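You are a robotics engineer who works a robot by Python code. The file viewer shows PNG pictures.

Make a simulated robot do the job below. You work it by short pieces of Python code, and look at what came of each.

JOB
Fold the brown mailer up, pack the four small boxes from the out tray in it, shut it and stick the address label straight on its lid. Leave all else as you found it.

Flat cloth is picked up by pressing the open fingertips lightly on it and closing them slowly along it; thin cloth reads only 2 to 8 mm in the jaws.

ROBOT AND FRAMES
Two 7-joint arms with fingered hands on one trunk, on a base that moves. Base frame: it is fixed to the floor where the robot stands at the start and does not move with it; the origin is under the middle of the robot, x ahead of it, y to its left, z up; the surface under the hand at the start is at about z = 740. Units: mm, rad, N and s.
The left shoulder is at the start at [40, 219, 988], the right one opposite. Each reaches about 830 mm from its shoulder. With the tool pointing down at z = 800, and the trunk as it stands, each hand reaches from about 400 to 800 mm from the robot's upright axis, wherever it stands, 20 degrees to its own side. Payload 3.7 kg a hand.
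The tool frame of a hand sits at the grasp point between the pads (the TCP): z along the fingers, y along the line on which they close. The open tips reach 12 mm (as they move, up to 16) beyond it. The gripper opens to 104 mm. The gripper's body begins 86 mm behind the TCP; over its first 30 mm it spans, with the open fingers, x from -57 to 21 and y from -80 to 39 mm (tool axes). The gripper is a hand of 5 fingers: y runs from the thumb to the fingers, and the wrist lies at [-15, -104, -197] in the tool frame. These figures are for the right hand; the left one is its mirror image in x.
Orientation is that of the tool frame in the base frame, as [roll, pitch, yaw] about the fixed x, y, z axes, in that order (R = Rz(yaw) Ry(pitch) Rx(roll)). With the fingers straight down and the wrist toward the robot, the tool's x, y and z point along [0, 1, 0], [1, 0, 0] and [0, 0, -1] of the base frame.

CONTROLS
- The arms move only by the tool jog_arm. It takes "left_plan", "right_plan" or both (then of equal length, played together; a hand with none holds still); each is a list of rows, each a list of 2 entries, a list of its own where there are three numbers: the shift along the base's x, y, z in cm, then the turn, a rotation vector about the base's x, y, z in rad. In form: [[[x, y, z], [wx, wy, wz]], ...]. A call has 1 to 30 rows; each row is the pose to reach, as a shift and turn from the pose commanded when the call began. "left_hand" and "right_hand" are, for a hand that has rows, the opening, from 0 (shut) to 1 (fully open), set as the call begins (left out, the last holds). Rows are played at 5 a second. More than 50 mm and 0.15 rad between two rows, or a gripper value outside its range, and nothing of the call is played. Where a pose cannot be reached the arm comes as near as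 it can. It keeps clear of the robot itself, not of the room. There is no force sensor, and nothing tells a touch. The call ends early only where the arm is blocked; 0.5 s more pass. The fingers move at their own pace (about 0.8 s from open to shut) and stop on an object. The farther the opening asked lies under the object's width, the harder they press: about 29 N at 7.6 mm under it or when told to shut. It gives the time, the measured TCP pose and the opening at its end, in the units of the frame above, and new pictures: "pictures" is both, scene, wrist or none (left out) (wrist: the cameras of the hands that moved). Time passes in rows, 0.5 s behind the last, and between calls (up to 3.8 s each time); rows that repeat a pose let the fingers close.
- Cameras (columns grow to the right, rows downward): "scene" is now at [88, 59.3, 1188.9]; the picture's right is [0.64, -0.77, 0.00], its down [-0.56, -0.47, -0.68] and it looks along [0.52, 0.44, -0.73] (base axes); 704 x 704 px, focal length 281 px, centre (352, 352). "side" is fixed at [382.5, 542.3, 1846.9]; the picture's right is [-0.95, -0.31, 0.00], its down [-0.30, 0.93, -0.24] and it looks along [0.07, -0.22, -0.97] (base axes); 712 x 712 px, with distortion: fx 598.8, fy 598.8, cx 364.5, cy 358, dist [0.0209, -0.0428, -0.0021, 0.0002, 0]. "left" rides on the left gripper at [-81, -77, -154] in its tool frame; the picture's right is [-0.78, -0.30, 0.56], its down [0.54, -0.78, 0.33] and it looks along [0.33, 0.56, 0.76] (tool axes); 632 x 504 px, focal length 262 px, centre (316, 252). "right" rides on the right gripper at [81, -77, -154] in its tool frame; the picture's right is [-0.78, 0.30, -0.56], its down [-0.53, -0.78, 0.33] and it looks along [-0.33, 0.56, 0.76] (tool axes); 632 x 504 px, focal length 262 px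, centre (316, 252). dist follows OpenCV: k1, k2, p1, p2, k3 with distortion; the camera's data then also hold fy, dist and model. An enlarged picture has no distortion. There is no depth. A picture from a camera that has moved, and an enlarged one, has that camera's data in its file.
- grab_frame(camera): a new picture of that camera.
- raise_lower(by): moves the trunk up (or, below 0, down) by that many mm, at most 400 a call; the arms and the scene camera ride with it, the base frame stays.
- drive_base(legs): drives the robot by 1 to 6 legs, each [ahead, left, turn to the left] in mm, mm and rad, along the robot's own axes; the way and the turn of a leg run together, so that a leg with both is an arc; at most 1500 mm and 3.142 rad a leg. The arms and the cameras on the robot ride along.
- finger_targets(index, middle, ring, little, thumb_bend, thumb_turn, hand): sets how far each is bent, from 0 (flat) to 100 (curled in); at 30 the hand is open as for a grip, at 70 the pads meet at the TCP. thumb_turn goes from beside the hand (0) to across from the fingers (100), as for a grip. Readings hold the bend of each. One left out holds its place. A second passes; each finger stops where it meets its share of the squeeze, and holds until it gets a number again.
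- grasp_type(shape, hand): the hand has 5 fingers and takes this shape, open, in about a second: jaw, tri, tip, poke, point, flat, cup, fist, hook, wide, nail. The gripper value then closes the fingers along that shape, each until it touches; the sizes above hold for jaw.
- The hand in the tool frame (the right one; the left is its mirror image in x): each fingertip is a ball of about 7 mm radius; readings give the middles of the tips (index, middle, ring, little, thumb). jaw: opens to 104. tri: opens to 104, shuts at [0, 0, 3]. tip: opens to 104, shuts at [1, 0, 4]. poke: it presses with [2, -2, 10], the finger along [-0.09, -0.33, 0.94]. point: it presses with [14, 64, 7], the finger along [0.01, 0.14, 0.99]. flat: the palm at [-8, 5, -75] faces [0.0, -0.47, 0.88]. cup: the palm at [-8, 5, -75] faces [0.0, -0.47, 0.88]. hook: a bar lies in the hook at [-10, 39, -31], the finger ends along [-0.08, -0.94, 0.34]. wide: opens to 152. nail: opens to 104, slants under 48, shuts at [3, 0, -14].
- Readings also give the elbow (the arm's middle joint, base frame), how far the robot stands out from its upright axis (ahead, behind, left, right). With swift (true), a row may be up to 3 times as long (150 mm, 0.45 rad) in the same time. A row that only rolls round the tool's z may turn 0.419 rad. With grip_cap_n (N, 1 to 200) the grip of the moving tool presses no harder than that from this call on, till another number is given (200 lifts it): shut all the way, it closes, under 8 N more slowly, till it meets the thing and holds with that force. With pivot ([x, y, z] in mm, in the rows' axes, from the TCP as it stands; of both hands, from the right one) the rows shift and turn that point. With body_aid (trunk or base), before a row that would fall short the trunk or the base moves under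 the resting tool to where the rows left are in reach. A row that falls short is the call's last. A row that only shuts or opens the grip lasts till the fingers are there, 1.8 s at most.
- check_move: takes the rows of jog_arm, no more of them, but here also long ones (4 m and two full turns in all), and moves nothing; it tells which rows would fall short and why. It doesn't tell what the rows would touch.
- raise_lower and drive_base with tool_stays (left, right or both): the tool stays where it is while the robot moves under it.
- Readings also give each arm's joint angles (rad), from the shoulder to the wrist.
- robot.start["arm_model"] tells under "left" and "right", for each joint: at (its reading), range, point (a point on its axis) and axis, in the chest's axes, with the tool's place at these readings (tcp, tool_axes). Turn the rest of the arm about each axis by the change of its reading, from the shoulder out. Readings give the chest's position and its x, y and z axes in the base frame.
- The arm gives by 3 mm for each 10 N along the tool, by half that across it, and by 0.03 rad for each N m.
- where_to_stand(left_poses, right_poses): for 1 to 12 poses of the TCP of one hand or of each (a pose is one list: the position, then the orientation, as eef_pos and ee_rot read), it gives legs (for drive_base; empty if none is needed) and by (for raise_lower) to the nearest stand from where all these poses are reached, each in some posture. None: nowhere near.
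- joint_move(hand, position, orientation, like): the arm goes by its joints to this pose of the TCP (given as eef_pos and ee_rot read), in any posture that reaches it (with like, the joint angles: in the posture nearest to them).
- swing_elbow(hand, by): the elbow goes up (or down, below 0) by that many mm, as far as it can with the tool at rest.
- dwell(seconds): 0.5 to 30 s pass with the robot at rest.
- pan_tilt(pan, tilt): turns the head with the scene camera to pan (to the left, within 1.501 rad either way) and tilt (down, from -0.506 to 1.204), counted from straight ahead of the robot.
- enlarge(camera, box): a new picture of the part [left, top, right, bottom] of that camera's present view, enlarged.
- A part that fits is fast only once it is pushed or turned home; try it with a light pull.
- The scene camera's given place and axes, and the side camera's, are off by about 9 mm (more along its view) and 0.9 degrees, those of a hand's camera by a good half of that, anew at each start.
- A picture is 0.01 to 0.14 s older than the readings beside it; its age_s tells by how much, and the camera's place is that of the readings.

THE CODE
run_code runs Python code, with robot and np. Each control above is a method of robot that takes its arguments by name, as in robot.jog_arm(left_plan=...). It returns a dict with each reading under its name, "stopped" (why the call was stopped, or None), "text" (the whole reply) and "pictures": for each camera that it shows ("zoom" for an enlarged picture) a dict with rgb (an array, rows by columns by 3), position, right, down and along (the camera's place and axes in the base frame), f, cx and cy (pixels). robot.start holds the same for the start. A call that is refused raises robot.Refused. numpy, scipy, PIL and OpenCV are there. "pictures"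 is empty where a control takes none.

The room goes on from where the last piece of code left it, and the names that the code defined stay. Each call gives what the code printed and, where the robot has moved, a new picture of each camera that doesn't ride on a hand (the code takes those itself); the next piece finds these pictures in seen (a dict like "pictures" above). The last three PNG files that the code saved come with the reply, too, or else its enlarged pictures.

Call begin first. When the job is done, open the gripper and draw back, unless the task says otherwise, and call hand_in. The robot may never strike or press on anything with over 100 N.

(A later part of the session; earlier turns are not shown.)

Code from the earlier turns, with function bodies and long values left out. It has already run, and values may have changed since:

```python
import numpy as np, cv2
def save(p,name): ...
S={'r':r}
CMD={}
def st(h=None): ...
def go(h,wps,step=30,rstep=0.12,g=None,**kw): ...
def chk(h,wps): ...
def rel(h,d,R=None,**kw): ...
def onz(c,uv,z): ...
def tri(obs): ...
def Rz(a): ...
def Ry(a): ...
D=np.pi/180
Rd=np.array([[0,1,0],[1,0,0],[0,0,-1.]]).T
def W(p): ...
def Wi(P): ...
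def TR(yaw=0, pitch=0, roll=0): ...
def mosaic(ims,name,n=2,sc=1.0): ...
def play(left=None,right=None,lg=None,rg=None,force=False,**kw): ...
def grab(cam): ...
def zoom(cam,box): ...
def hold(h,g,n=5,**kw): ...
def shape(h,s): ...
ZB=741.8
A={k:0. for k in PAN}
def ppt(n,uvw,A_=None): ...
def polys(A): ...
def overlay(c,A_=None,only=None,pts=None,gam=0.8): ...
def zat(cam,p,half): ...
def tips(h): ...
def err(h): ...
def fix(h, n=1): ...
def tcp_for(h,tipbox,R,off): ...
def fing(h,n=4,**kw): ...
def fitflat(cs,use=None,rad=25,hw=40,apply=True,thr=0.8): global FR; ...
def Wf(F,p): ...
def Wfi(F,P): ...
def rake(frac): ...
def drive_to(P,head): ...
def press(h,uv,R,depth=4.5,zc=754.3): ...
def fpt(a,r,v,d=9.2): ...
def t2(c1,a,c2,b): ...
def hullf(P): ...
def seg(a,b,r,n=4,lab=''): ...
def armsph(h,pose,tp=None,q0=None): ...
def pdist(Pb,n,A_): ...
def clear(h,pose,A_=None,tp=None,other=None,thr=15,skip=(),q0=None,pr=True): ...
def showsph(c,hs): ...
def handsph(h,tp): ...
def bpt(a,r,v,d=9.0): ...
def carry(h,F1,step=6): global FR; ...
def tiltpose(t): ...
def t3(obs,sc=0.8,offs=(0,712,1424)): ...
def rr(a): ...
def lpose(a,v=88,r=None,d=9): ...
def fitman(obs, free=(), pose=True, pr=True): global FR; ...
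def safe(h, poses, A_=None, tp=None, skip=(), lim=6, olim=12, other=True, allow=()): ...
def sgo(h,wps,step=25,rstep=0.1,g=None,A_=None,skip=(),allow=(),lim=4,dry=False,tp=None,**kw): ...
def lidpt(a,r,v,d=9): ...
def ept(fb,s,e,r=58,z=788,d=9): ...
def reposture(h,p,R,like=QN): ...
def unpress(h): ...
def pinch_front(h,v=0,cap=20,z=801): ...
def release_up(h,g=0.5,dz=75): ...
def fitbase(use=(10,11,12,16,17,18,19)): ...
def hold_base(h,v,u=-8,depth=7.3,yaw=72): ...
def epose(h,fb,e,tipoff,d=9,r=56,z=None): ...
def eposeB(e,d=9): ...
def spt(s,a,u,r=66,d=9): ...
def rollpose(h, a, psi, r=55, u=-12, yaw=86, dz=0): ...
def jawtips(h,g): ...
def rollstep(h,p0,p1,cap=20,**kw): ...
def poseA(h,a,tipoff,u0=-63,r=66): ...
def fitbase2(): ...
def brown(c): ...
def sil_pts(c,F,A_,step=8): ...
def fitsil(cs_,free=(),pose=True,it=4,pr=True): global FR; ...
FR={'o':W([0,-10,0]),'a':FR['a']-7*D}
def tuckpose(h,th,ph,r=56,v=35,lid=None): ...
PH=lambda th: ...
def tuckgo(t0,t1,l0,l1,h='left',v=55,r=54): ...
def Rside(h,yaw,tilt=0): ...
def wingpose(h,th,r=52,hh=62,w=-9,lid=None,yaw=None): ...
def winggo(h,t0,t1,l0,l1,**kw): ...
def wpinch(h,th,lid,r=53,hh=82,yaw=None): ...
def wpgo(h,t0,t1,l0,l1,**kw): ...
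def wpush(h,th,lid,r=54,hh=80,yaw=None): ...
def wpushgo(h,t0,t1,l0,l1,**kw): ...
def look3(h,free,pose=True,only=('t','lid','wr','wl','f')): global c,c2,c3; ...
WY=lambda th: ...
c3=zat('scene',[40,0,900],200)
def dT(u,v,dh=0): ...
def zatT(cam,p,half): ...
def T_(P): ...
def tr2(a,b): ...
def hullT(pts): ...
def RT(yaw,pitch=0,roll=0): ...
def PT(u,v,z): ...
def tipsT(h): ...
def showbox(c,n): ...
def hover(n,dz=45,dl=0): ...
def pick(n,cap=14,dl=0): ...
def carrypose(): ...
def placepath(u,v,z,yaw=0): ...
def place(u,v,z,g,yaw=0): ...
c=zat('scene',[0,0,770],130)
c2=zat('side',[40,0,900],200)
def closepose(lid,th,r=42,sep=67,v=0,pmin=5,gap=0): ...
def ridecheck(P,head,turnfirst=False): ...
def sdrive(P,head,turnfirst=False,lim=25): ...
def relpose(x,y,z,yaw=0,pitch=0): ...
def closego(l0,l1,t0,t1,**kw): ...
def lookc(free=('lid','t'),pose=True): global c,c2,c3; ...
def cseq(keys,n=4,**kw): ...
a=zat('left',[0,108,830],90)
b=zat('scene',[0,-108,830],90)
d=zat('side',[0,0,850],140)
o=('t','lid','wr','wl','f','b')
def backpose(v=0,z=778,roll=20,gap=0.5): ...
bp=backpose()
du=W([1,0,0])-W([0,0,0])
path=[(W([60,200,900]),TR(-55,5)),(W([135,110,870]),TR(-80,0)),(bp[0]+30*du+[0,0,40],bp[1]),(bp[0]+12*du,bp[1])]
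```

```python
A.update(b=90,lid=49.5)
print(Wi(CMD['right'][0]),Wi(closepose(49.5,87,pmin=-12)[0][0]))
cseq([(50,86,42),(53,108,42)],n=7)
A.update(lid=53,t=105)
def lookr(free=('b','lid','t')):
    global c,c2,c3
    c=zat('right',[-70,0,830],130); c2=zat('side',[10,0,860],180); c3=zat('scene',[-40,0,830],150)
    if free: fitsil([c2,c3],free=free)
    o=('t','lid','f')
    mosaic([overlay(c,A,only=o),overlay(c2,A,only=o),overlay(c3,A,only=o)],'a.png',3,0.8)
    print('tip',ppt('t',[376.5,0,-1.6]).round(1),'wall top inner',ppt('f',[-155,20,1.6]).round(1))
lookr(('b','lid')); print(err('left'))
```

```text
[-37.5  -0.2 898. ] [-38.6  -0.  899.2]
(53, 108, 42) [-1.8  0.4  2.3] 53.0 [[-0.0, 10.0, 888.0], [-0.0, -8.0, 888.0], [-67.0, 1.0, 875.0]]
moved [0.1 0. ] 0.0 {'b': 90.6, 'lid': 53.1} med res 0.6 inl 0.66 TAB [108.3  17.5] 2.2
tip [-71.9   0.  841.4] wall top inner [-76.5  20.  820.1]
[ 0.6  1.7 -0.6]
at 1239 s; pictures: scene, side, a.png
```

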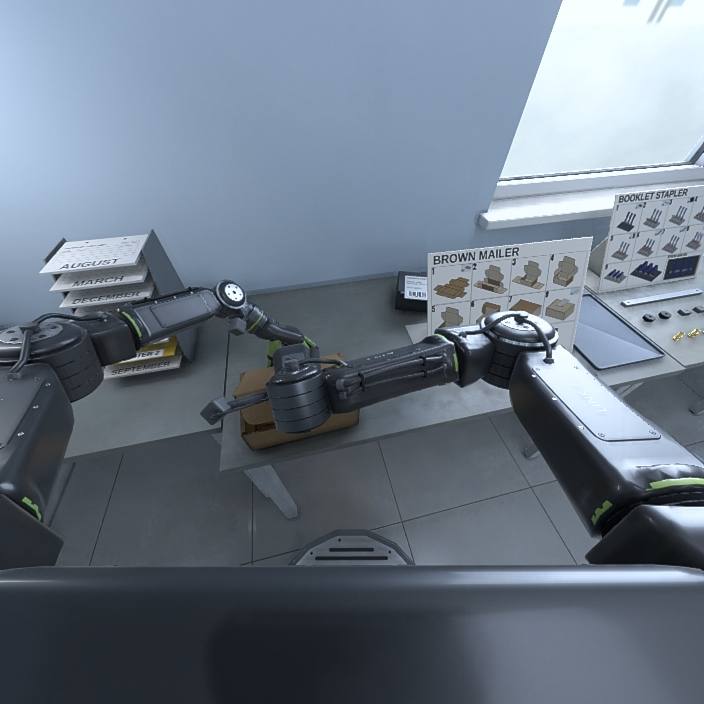

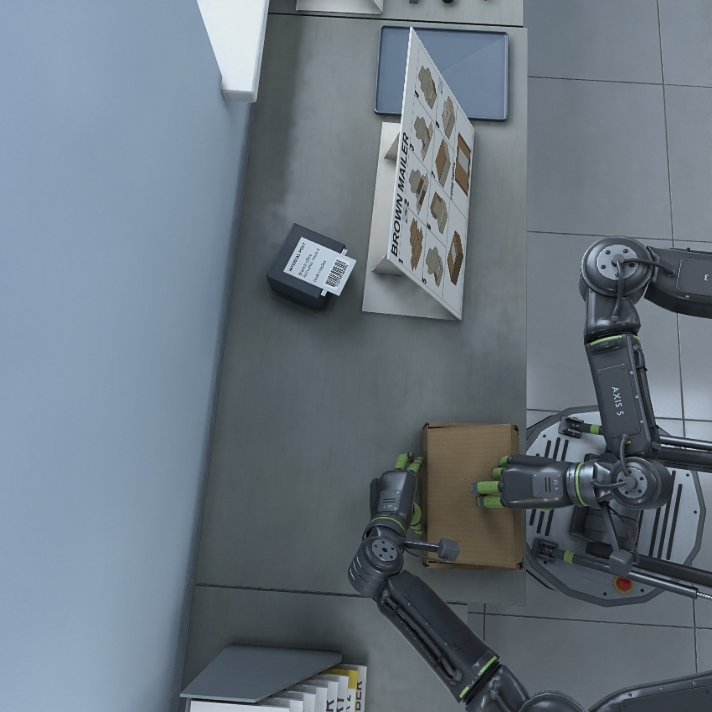

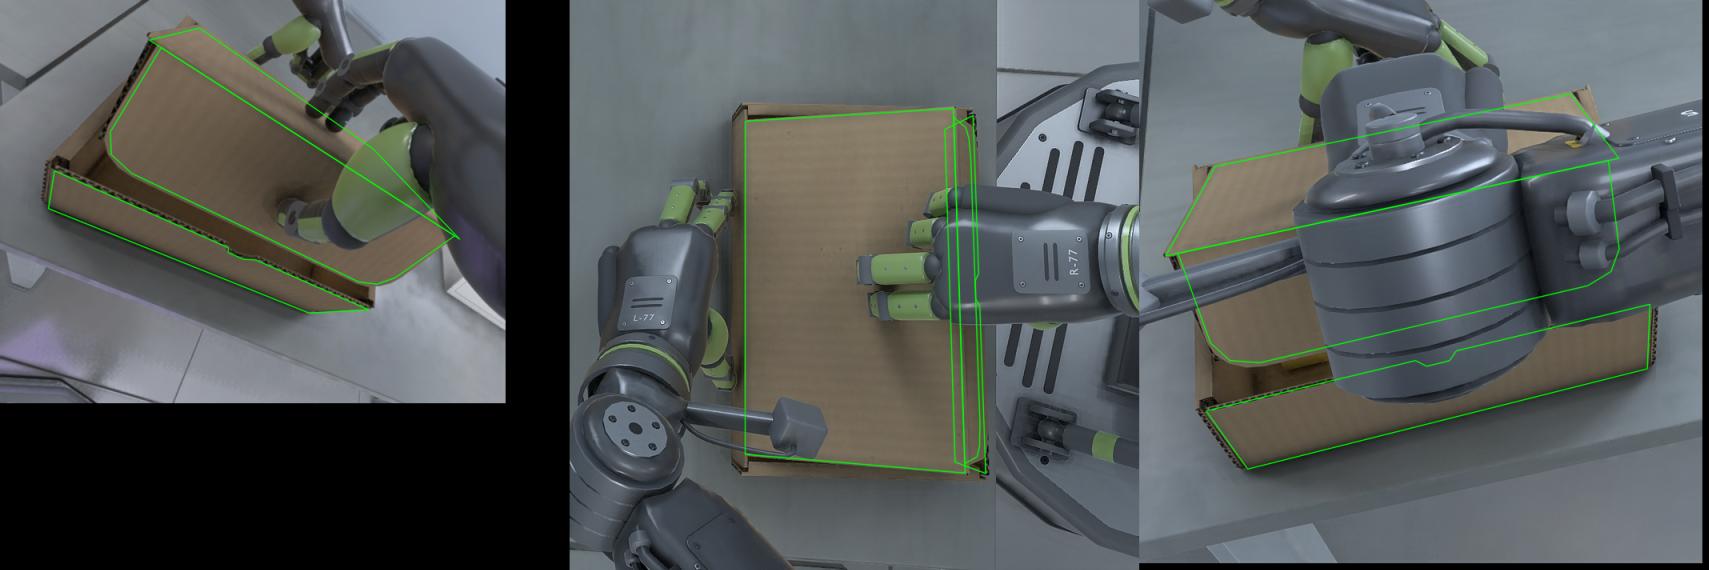

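```python
A.update(b=90.5)
cseq([(53,108,42),(55,111,42),(60.5,111,42)],n=3)
A.update(lid=60,t=108); lookr(('b','lid')); print(err('left'))
```

```text
(60.5, 111, 42) [0.1 0.3 1.3] 51.7 [[-5.0, 10.0, 875.0], [-5.0, -8.0, 875.0], [-69.0, -1.0, 854.0]]
moved [ 0.5 -0.1] -0.0 {'b': 90.3, 'lid': 61.4} med res 0.3 inl 0.69 TAB [108.8  17.4] 2.2
tip [-69.2   0.  819.8] wall top inner [-76.5  20.  820.1]
[ 0.7  1.5 -0.5]
at 1241 s; pictures: scene, side, a.png
```

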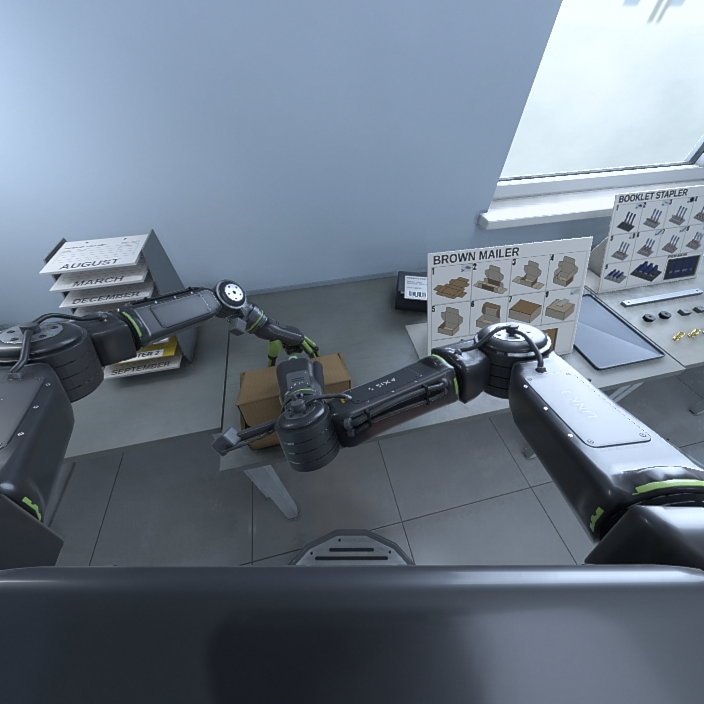

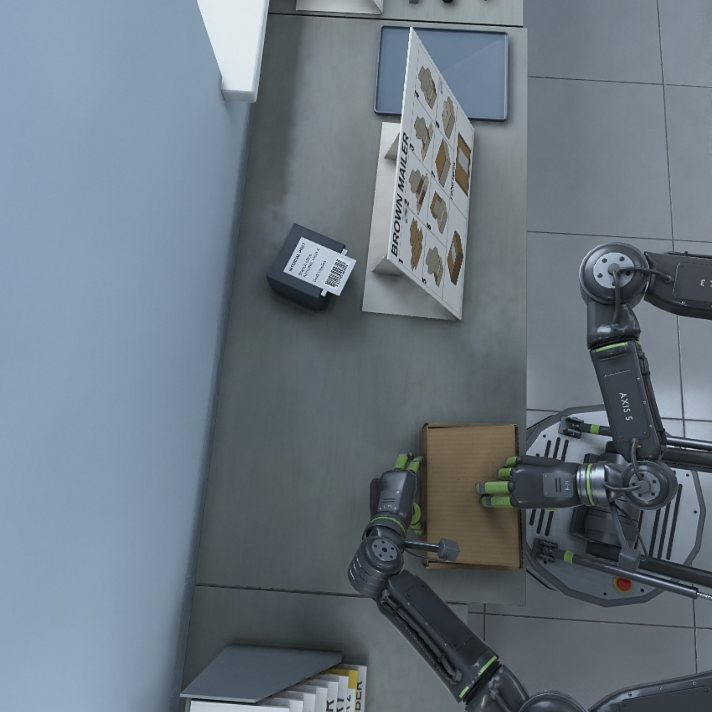

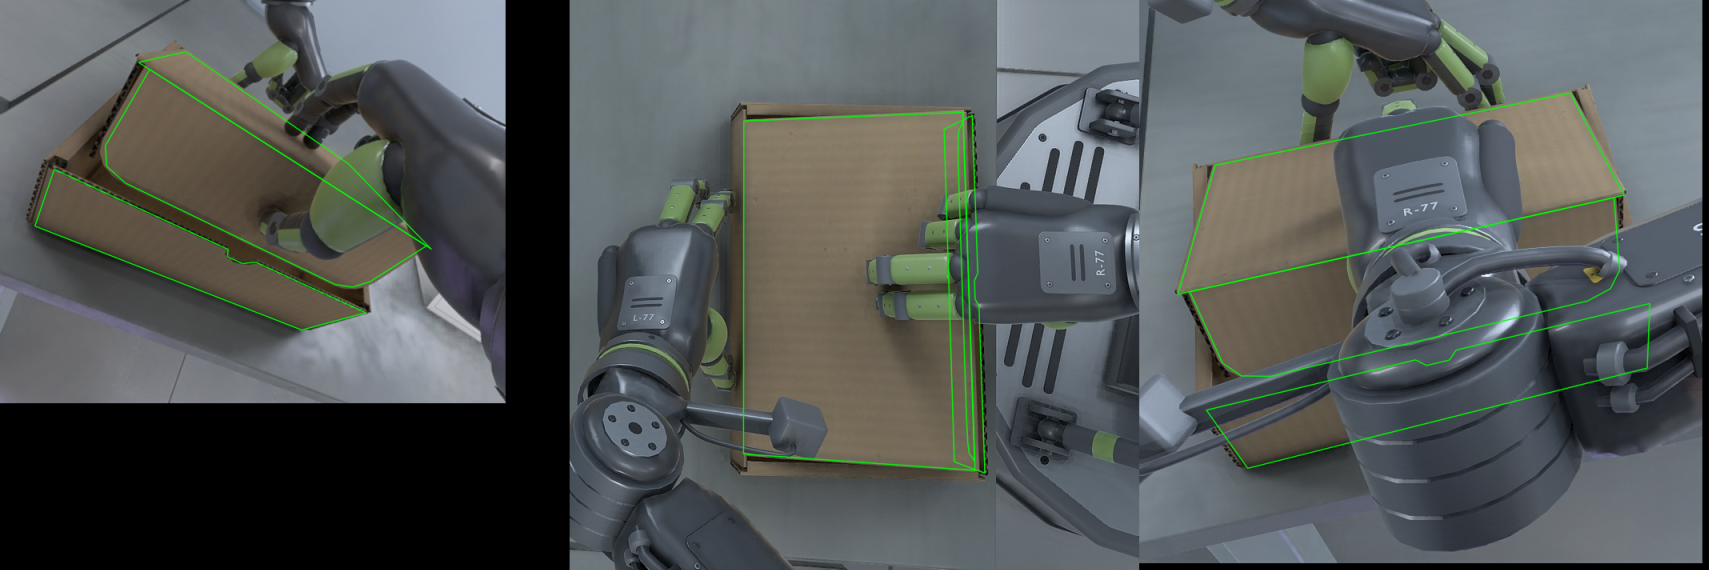

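```python
A.update(b=90.3)
cseq([(60.5,111,42),(68,108,42)],n=4)
fing('right',thumb_bend=30)
print(np.round(S['r']['right_fingertips']).tolist(),tips('right')[[0,1,4]].round(0).tolist(),err('right'))
A.update(lid=67,t=101); lookr(('b','lid'))
```

```text
(68, 108, 42) [-1.5  1.3  2.6] 51.1 [[-15.0, 11.0, 866.0], [-15.0, -7.0, 867.0], [-74.0, 1.0, 836.0]]
[[9.0, 33.0, 4.0], [-8.0, 33.0, 4.0], [-25.0, -7.0, -55.0], [-36.0, -8.0, -61.0], [-5.0, -58.0, 0.0]] [[-15.0, 10.0, 866.0], [-15.0, -8.0, 866.0], [-97.0, -5.0, 826.0]] [-1.3  0.3  1.9]
moved [-1.3  0.4] 0.1 {'b': 90.5, 'lid': 68.0} med res 0.3 inl 0.80 TAB [107.5  17.7] 2.4
tip [-77.2   0.  804.1] wall top inner [-76.5  20.  820.1]
at 1246 s; pictures: scene, side, a.png
```

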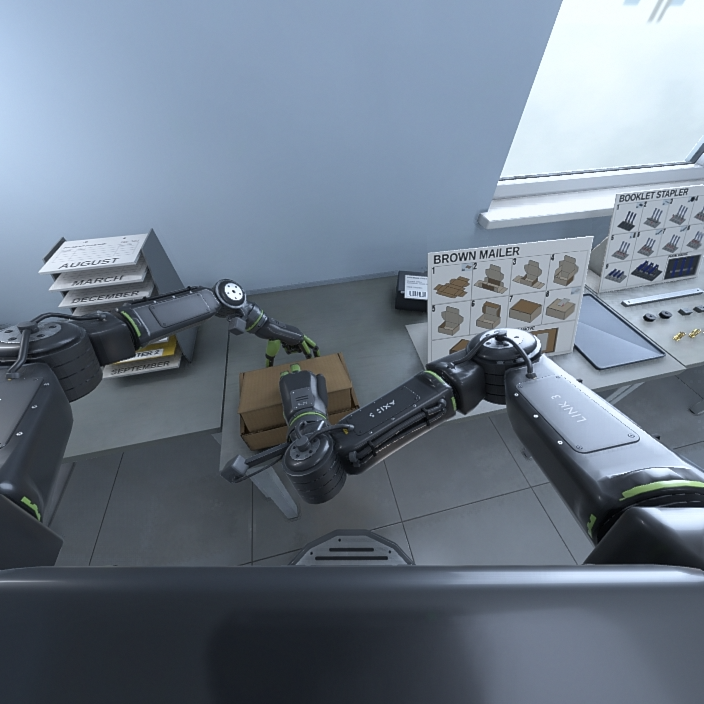

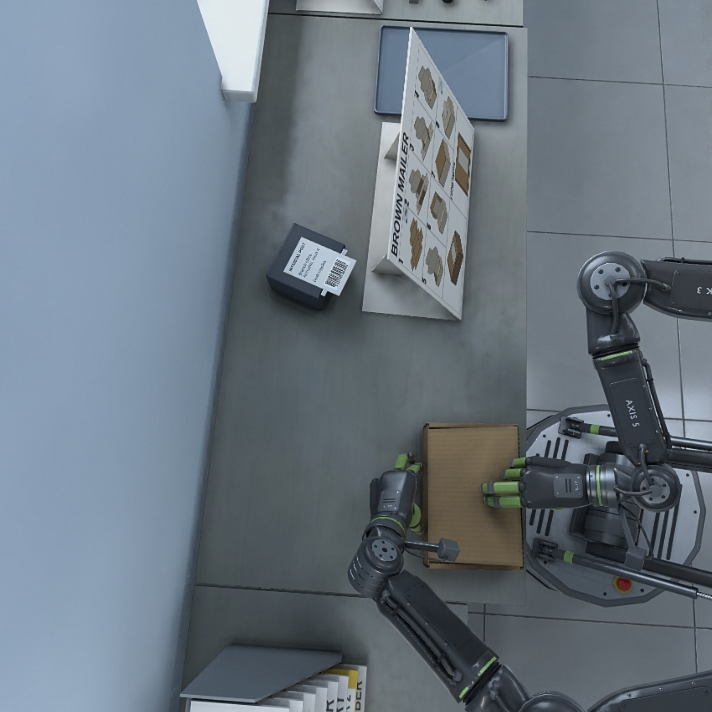

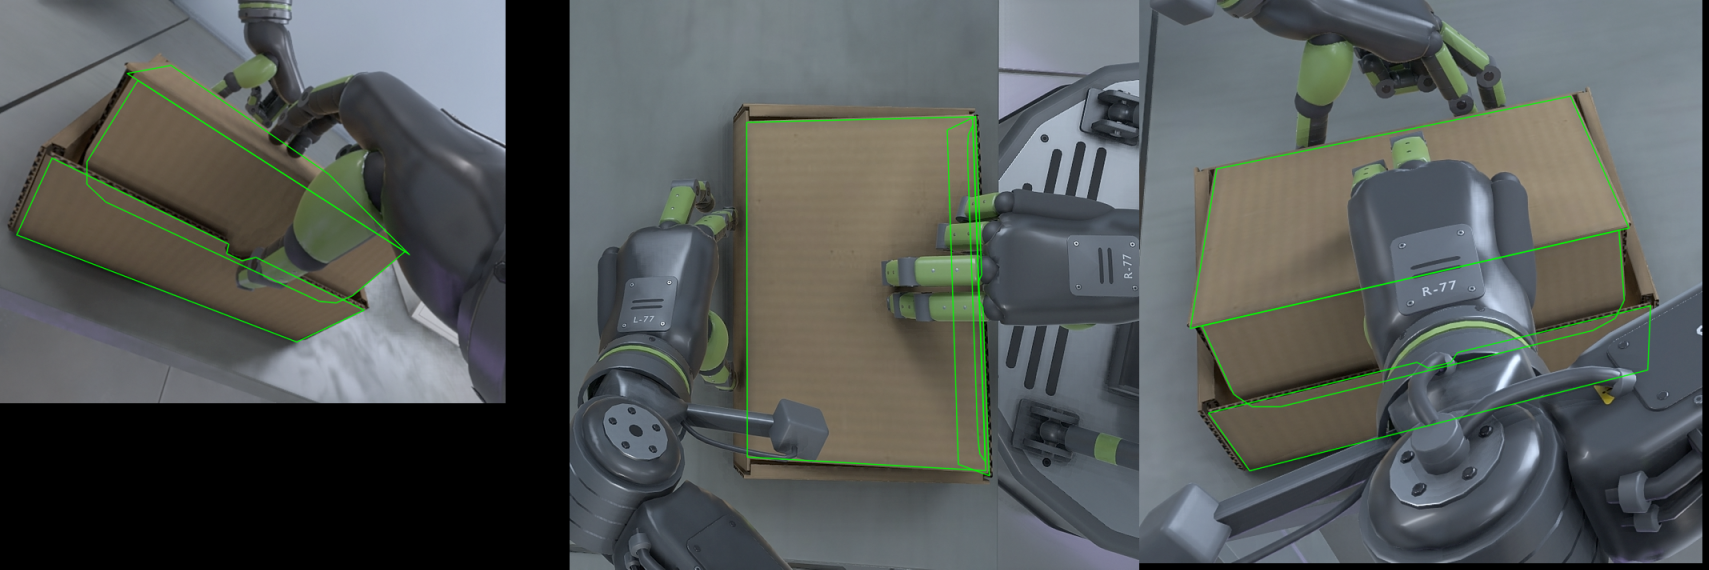

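```python
tp=np.array(S['r']['right_fingertips'])[:2].mean(0)
def lidpress(l,rho,ph=24,dz=0):
    Ak=dict(A,lid=l); P=ppt('lid',[155.2+rho,0,-8.2],Ak); P[2]+=dz
    return tcp_for('right',P,TR(0,ph),tp)
print(Wi(CMD['right'][0]),Wi(lidpress(68,102,27)[0]))
L=[lidpress(l,102,ph) for l,ph in zip(np.linspace(68,89.5,10),np.linspace(27,20,10))][1:]
print(safe('right',L[-1:],dict(A,lid=89.5,t=90),skip=('lid',)))
play(right=L); print(err('right'),tips('right')[[0,1,4]].round(1).tolist())
A.update(lid=89,t=89); lookr(('b',))
```

```text
[-43.3  -0.3 851.9] [-47.1  -0.5 853.8]
([], '')
[-0.6  1.2  3.1] [[-26.3, 10.0, 831.5], [-24.4, -8.3, 832.8], [-113.2, -3.1, 803.2]]
moved [-0.6 -0. ] -0.0 {'b': 90.3} med res 0.3 inl 0.82 TAB [106.9  17.6] 2.4
tip [-76.2   0.  749.7] wall top inner [-76.5  20.  820.1]
at 1250 s; pictures: scene, side, a.png
```

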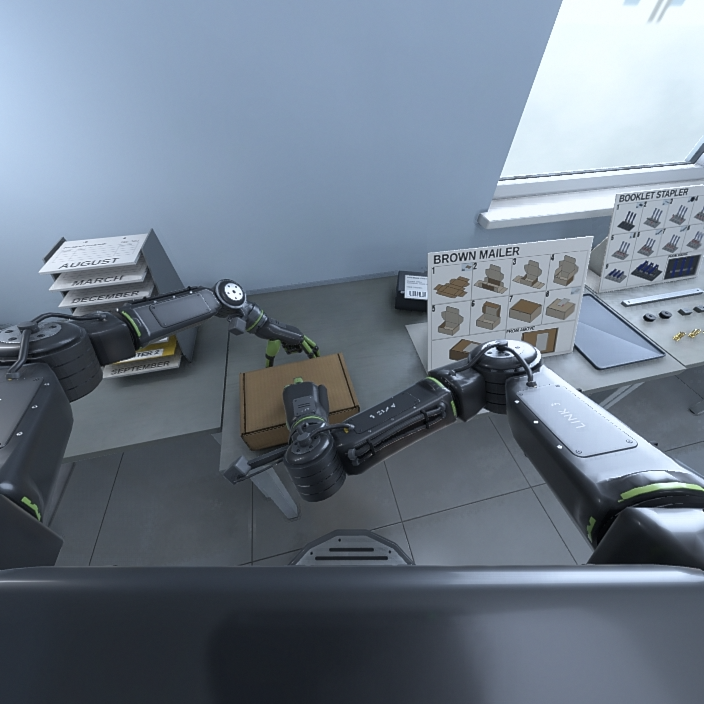

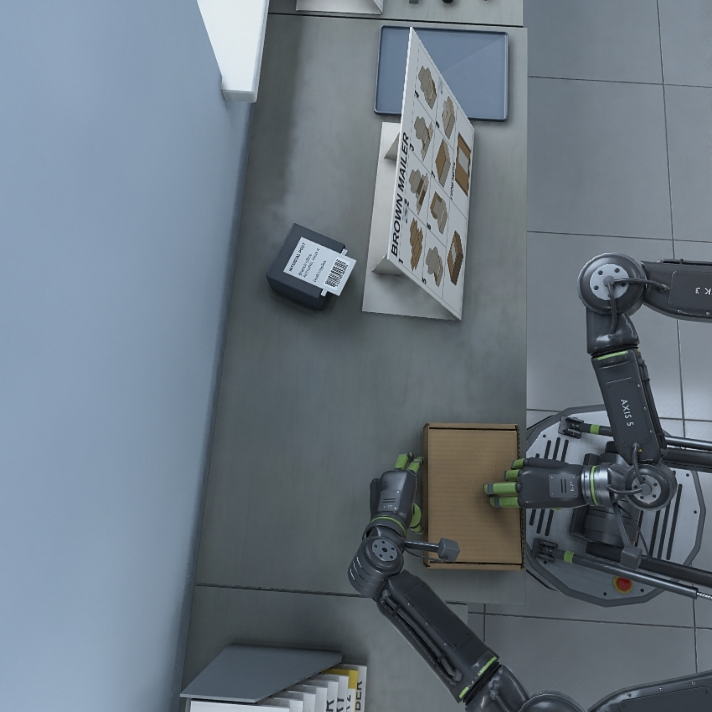

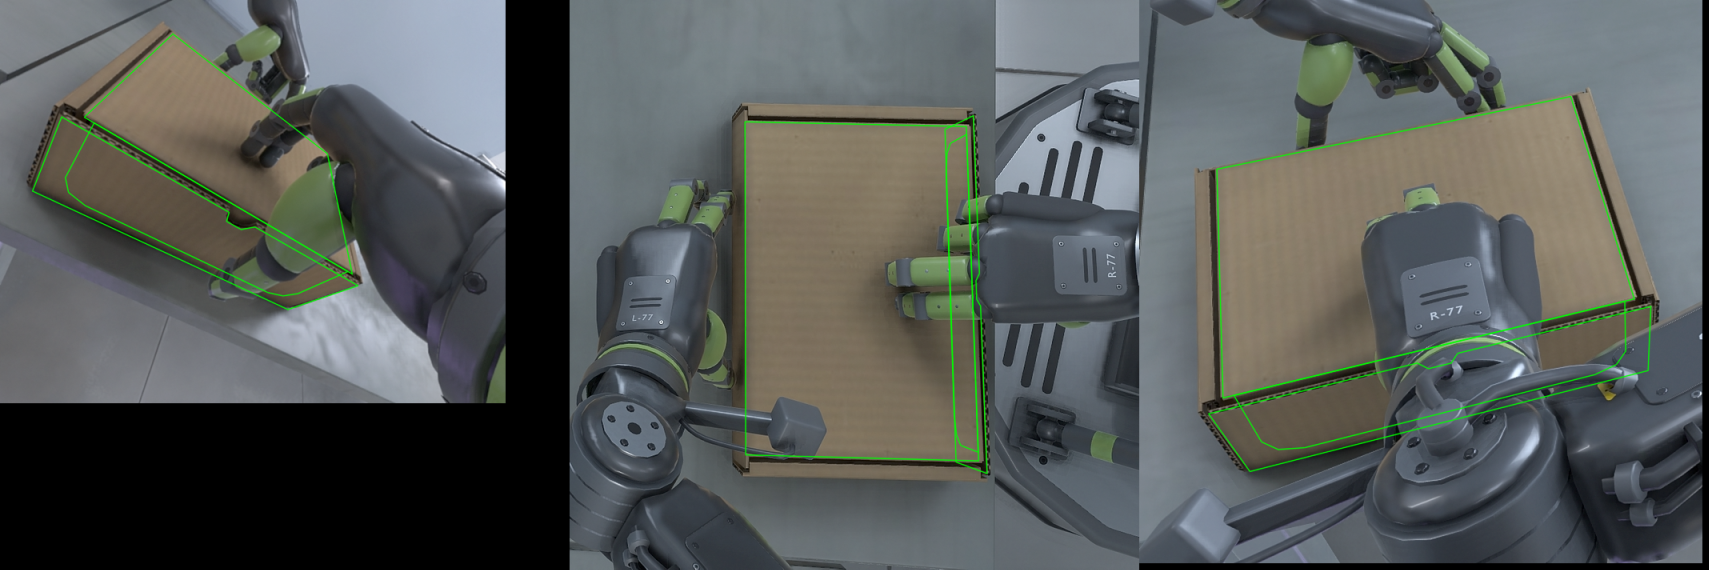

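```python
for i in range(4):
    rel('right',[0,0,-3],step=2); e=err('right'); print(e,tips('right')[[0,1]].round(1).tolist())
    if e[2]>7.5: break
rel('right',[0,0,14],step=3); rel('right',[0,0,45],step=15)
A.update(lid=89.5); lookr(('b','lid'))
```

```text
[1.1 1.4 2.6] [[-24.2, 10.3, 828.1], [-22.8, -8.9, 828.9]]
[-0.2  1.   4.3] [[-25.4, 9.9, 826.8], [-24.1, -9.3, 827.6]]
[0.7 2.  6.8] [[-24.6, 10.8, 826.5], [-24.0, -8.0, 827.3]]
[0.3 1.4 8. ] [[-25.0, 10.3, 824.9], [-24.4, -8.5, 825.8]]
moved [-0.1  0. ] 0.0 {'b': 90.2, 'lid': 82.7} med res 0.3 inl 0.75 TAB [106.9  17.7] 2.4
tip [-83.    0.  767.1] wall top inner [-76.5  20.  820.1]
at 1257 s; pictures: scene, side, a.png
```

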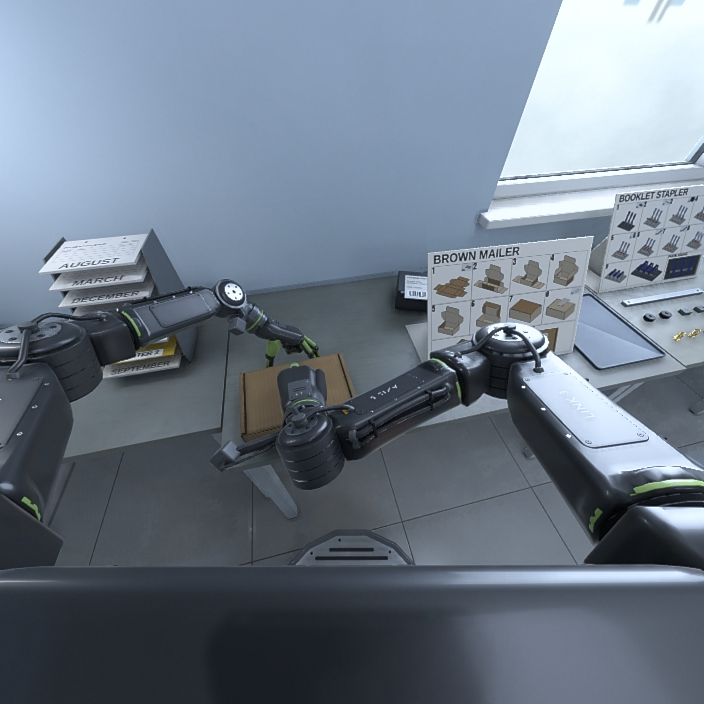

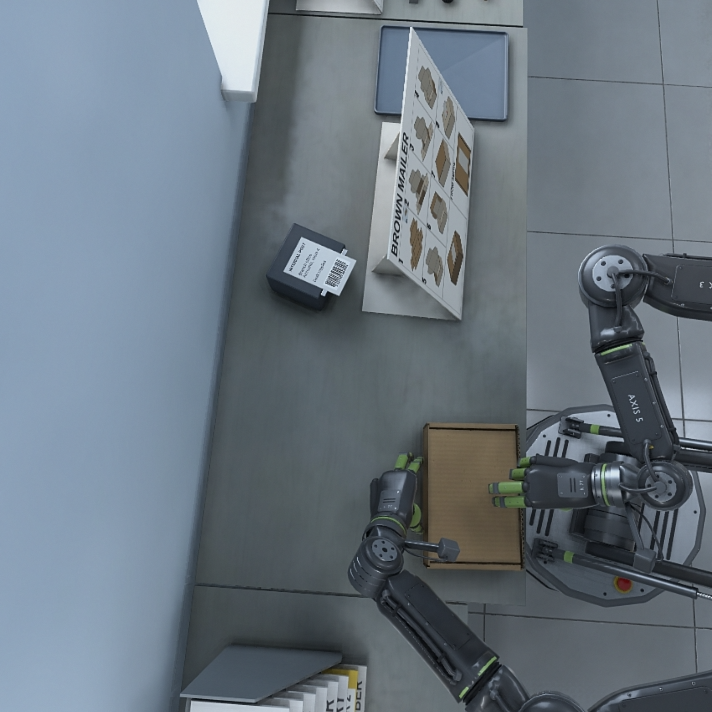

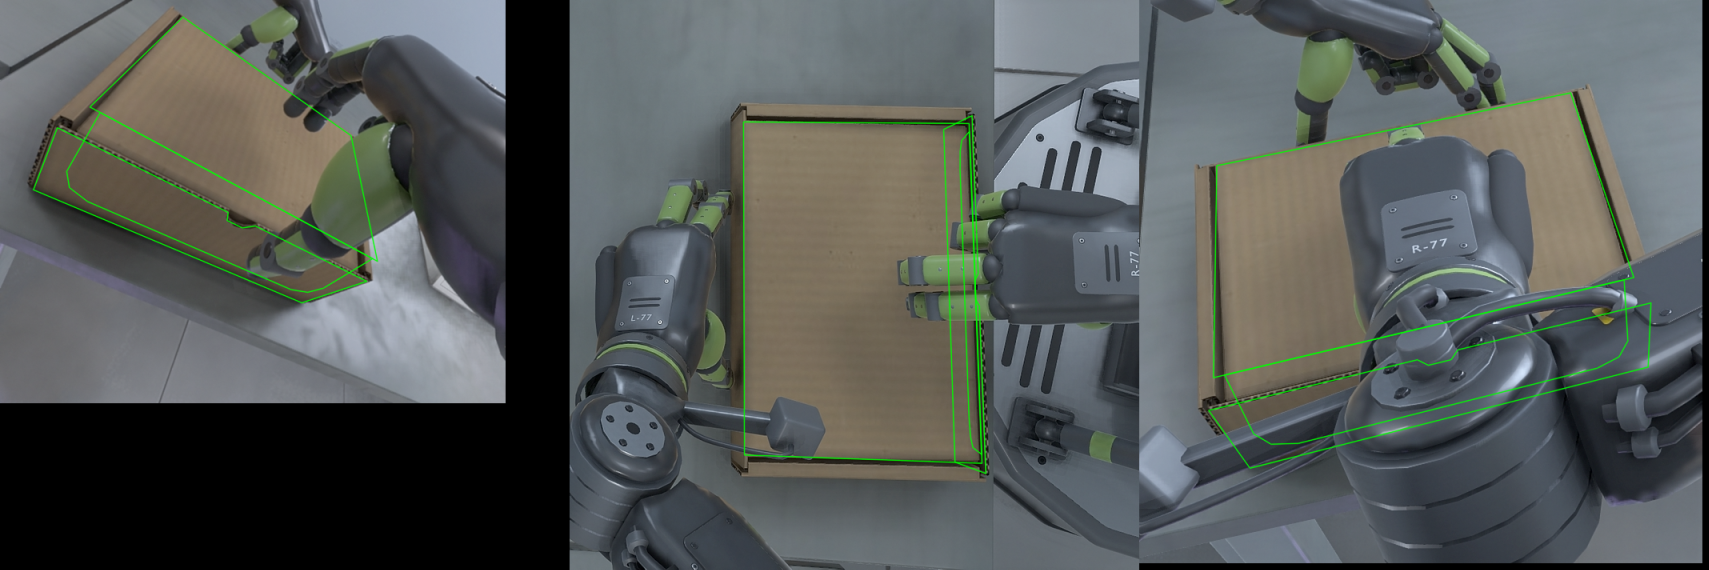

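```python
A.update(lid=90.6,t=90,b=90.2)
bp=backpose()
sgo('left',[(CMD['left'][0]+15*du,None),(CMD['left'][0]+30*du+[0,0,50],None),(W([135,110,880]),TR(-80,0)),(W([40,210,900]),TR(-50,10))],step=22,lim=-2)
sgo('right',[(W([-40,-190,900]),TR(0,15))])
c2=zat('side',[0,0,820],150); c3=zat('scene',[0,0,800],160); c=zat('left',[0,0,800],160)
fitsil([c2,c3])
mosaic([c2['rgb'],c3['rgb']],'a.png',2,1.0)
ld=zoom('side',[255,212,365,322]); ls=zoom('scene',[380,255,450,325]); lr=grab('right')
mosaic([ld['rgb'],ls['rgb']],'b.png',2,1.0)
```

```text
moved [ 0. -0.] 0.0 {} med res 0.2 inl 0.87 TAB [106.9  17.6] 2.4
at 1266 s; pictures: scene, side, a.png, b.png
```

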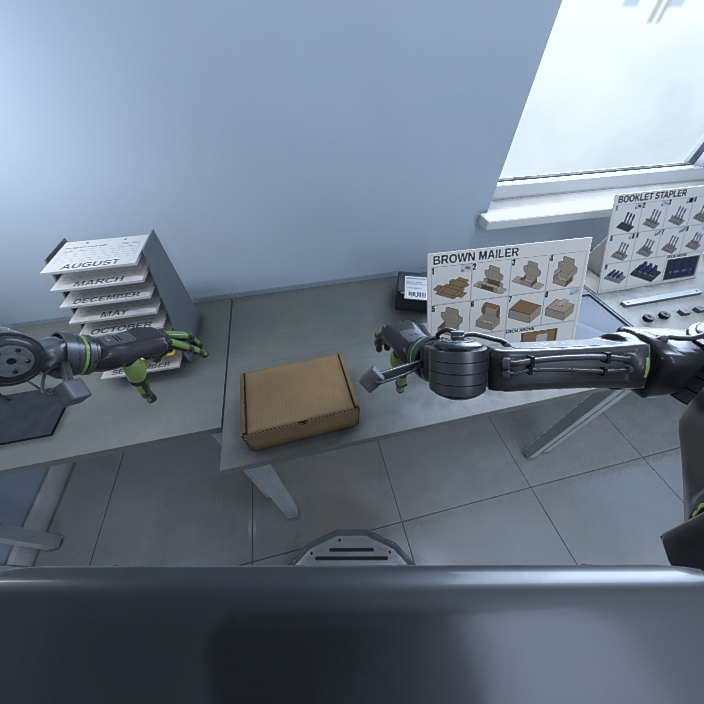

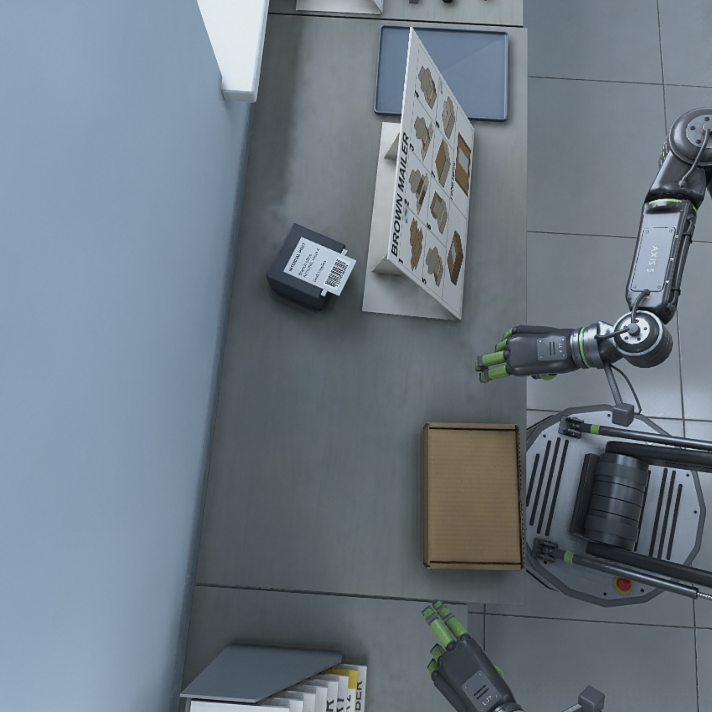

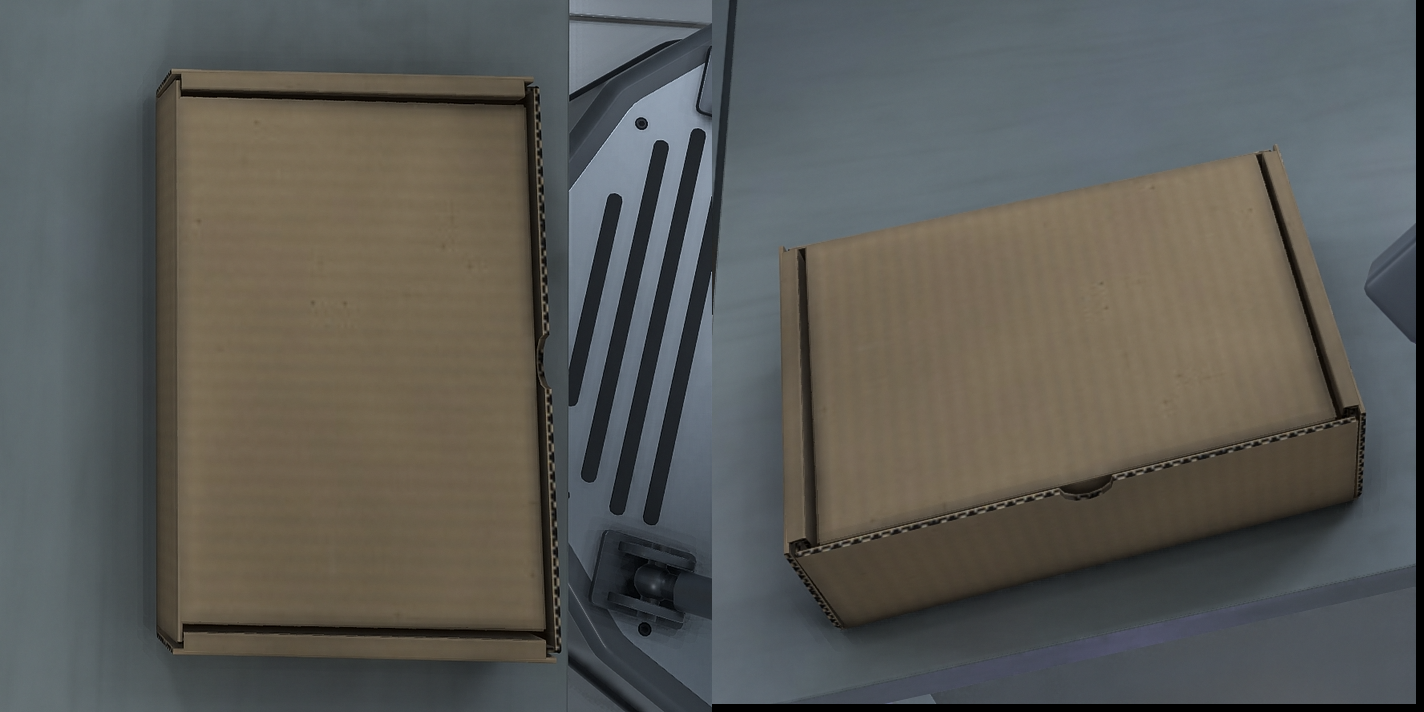

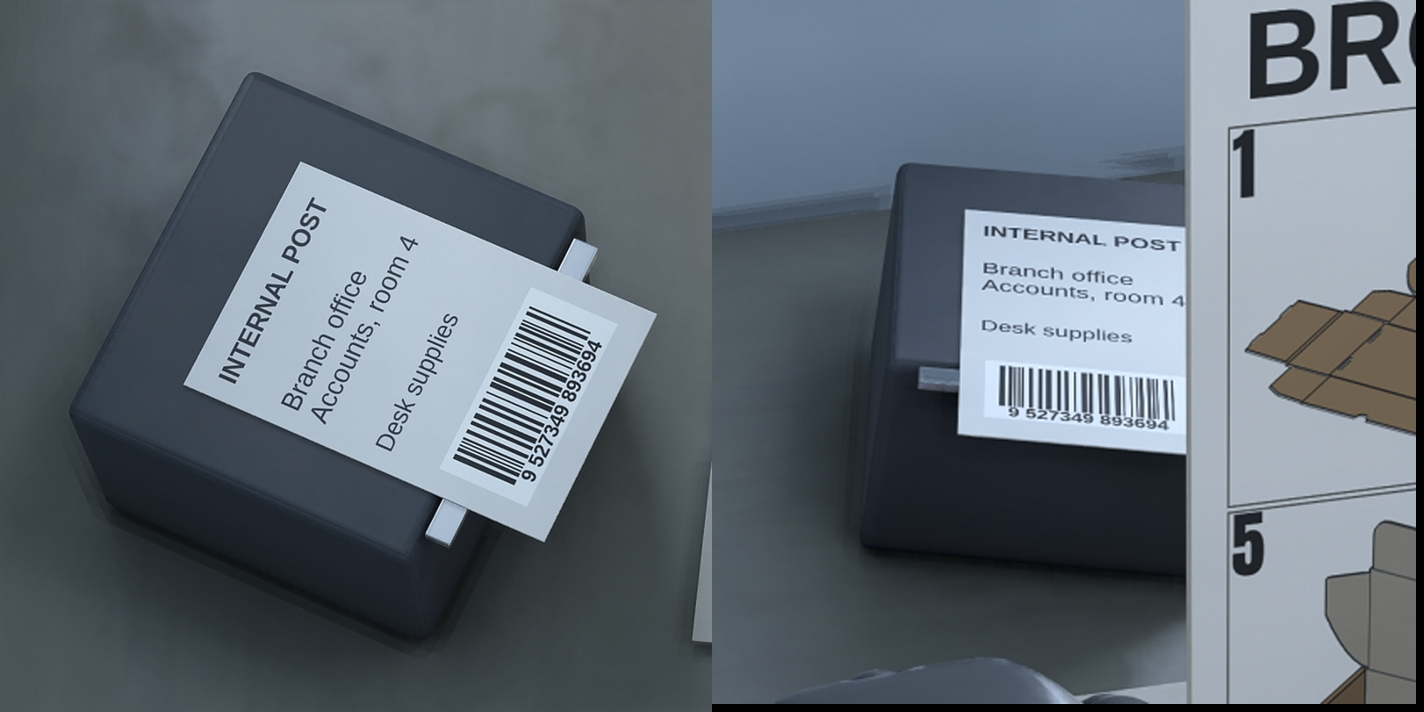

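```python
for n,a,b in [('TL',(253,209),(184,385)),('BL',(246,434),(544,542)),('dispBL',(190,165),(72,408)),('dispFL',(178,362),(410,555)),('bar',(207,368),(426,538)),('bar2',(206,380),(450,547))]:
    o=tri([(ls,a),(ld,b)]); print(n,T_(o[0]).round(1),np.round(o[1],1))
zl=T_(tri([(ls,(253,209)),(ld,(184,385))])[0])[2]
cc=zoom('scene',[505,280,600,375]); save(cc['rgb'],'a.png')
cc2=zoom('side',[430,105,490,215]); save(cc2['rgb'],'b.png')
```

```text
TL [ 465.1 -361.1  817.1] [0.1 0.1]
BL [ 359.2 -320.7  816.6] [0.1 0.1]
dispBL [ 496.9 -352.3  814.4] [0.9 0.9]
dispFL [ 396.7 -313.6  816.2] [1. 1.]
bar [ 392.6 -320.3  815.6] [0.1 0.1]
bar2 [ 385.5 -317.5  816.9] [0. 0.]
at 1269 s; pictures: a.png, b.png
```

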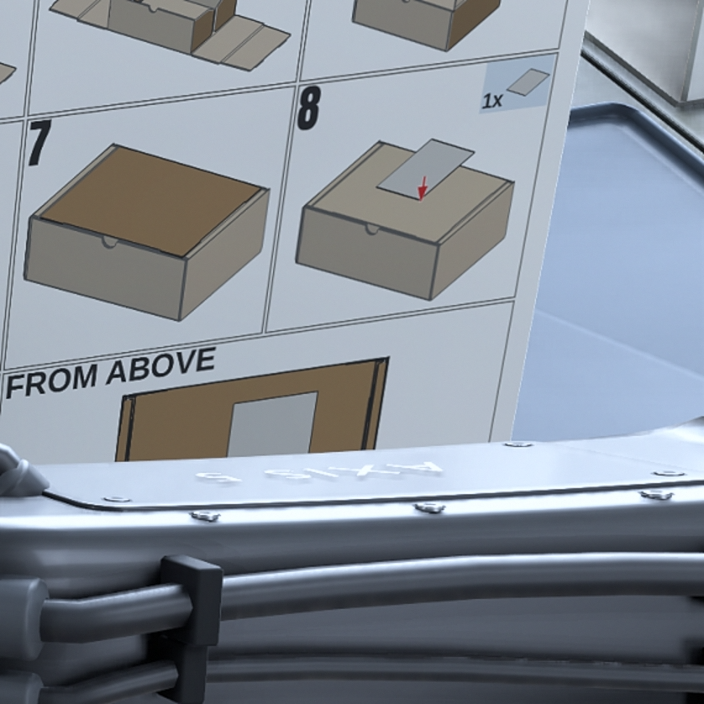

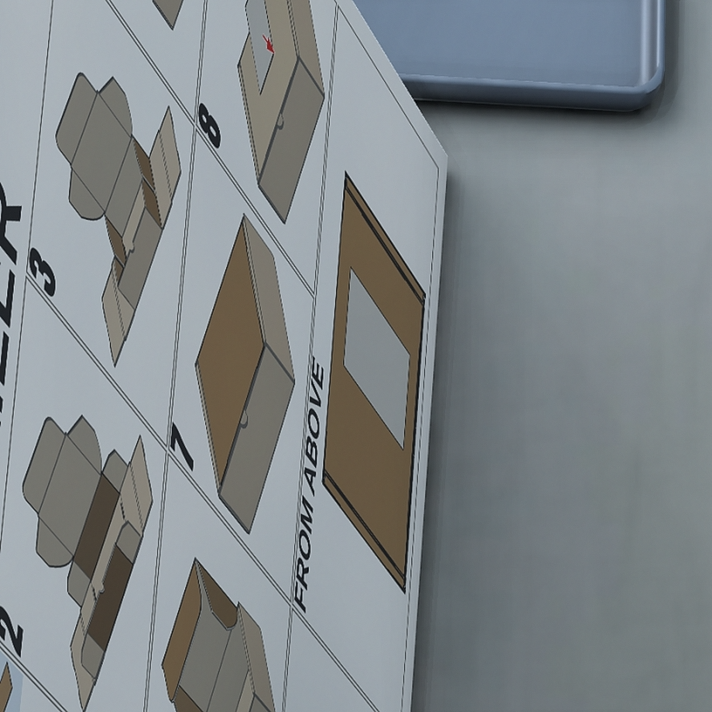

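```python
Hm=cv2.getPerspectiveTransform(np.float32([(345,172),(425,296),(405,592),(323,482)]),np.float32([(78.3,-119.4),(-78.3,-119.4),(-78.3,119.4),(78.3,119.4)]))
print('card label',cv2.perspectiveTransform(np.float32([[(351,267),(410,356),(403,450),(344,364)]]),Hm)[0].round(1).tolist())
LP=np.array([T_(onz(ld,p,816.8)) for p in [(184,385),(300,162),(657,314),(544,542)]]); print(LP.round(1))
e1=(LP[0]-LP[3]+LP[1]-LP[2])/2; e2=(LP[0]-LP[1]+LP[3]-LP[2])/2
print('L',np.linalg.norm(e1),'W',np.linalg.norm(e2),'head',np.degrees(np.arctan2(e1[1],e1[0])),np.degrees(np.arctan2(e2[1],e2[0]))-90,'c',LP.mean(0))
DP=np.array([T_(onz(ld,p,816)) for p in [(70,410),(250,72),(586,212),(410,557)]]); print(DP.round(1))
BP=np.array([T_(onz(ld,p,816.5)) for p in [(426,538),(450,547),(598,249),(575,239)]]); print(BP.round(1))
el=e1/np.linalg.norm(e1); et=np.array([-el[1],el[0],0]); E0=(LP[2]+LP[3])/2
print('along from label end: disp',((DP-E0)@el).round(1),'bar',((BP-E0)@el).round(1),'across',((DP-E0)@et).round(1),((BP-E0)@et).round(1),E0)
sd=zoom('side',[340,110,490,330]); save(sd['rgb'],'a.png')
```

```text
card label [[56.79999923706055, -59.0], [-58.099998474121094, -58.5], [-57.0, 17.700000762939453], [57.099998474121094, 16.600000381469727]]
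[[ 465.1 -361.4  816.8]
 [ 438.3 -432.2  816.8]
 [ 332.  -391.7  816.8]
 [ 359.1 -320.7  816.8]]
L 113.66306407941671 W 75.81400112768063 head -20.915029927384353 -20.842375131394718 c [ 398.6 -376.5  816.8]
[[ 497.  -352.   816. ]
 [ 455.5 -459.9  816. ]
 [ 354.6 -422.2  816. ]
 [ 396.6 -314.1  816. ]]
[[ 392.5 -319.9  816.5]
 [ 385.5 -317.7  816.5]
 [ 350.3 -410.7  816.5]
 [ 357.1 -413.4  816.5]]
along from label end: disp [140.  139.8  32.   32.6] bar [30.9 23.6 23.9 31.2] across [ 57.9 -57.6 -58.4  57.5] [ 50.7  50.3 -49.2 -49.3] [ 345.6 -356.2  816.8]
at 1271 s; pictures: a.png
```

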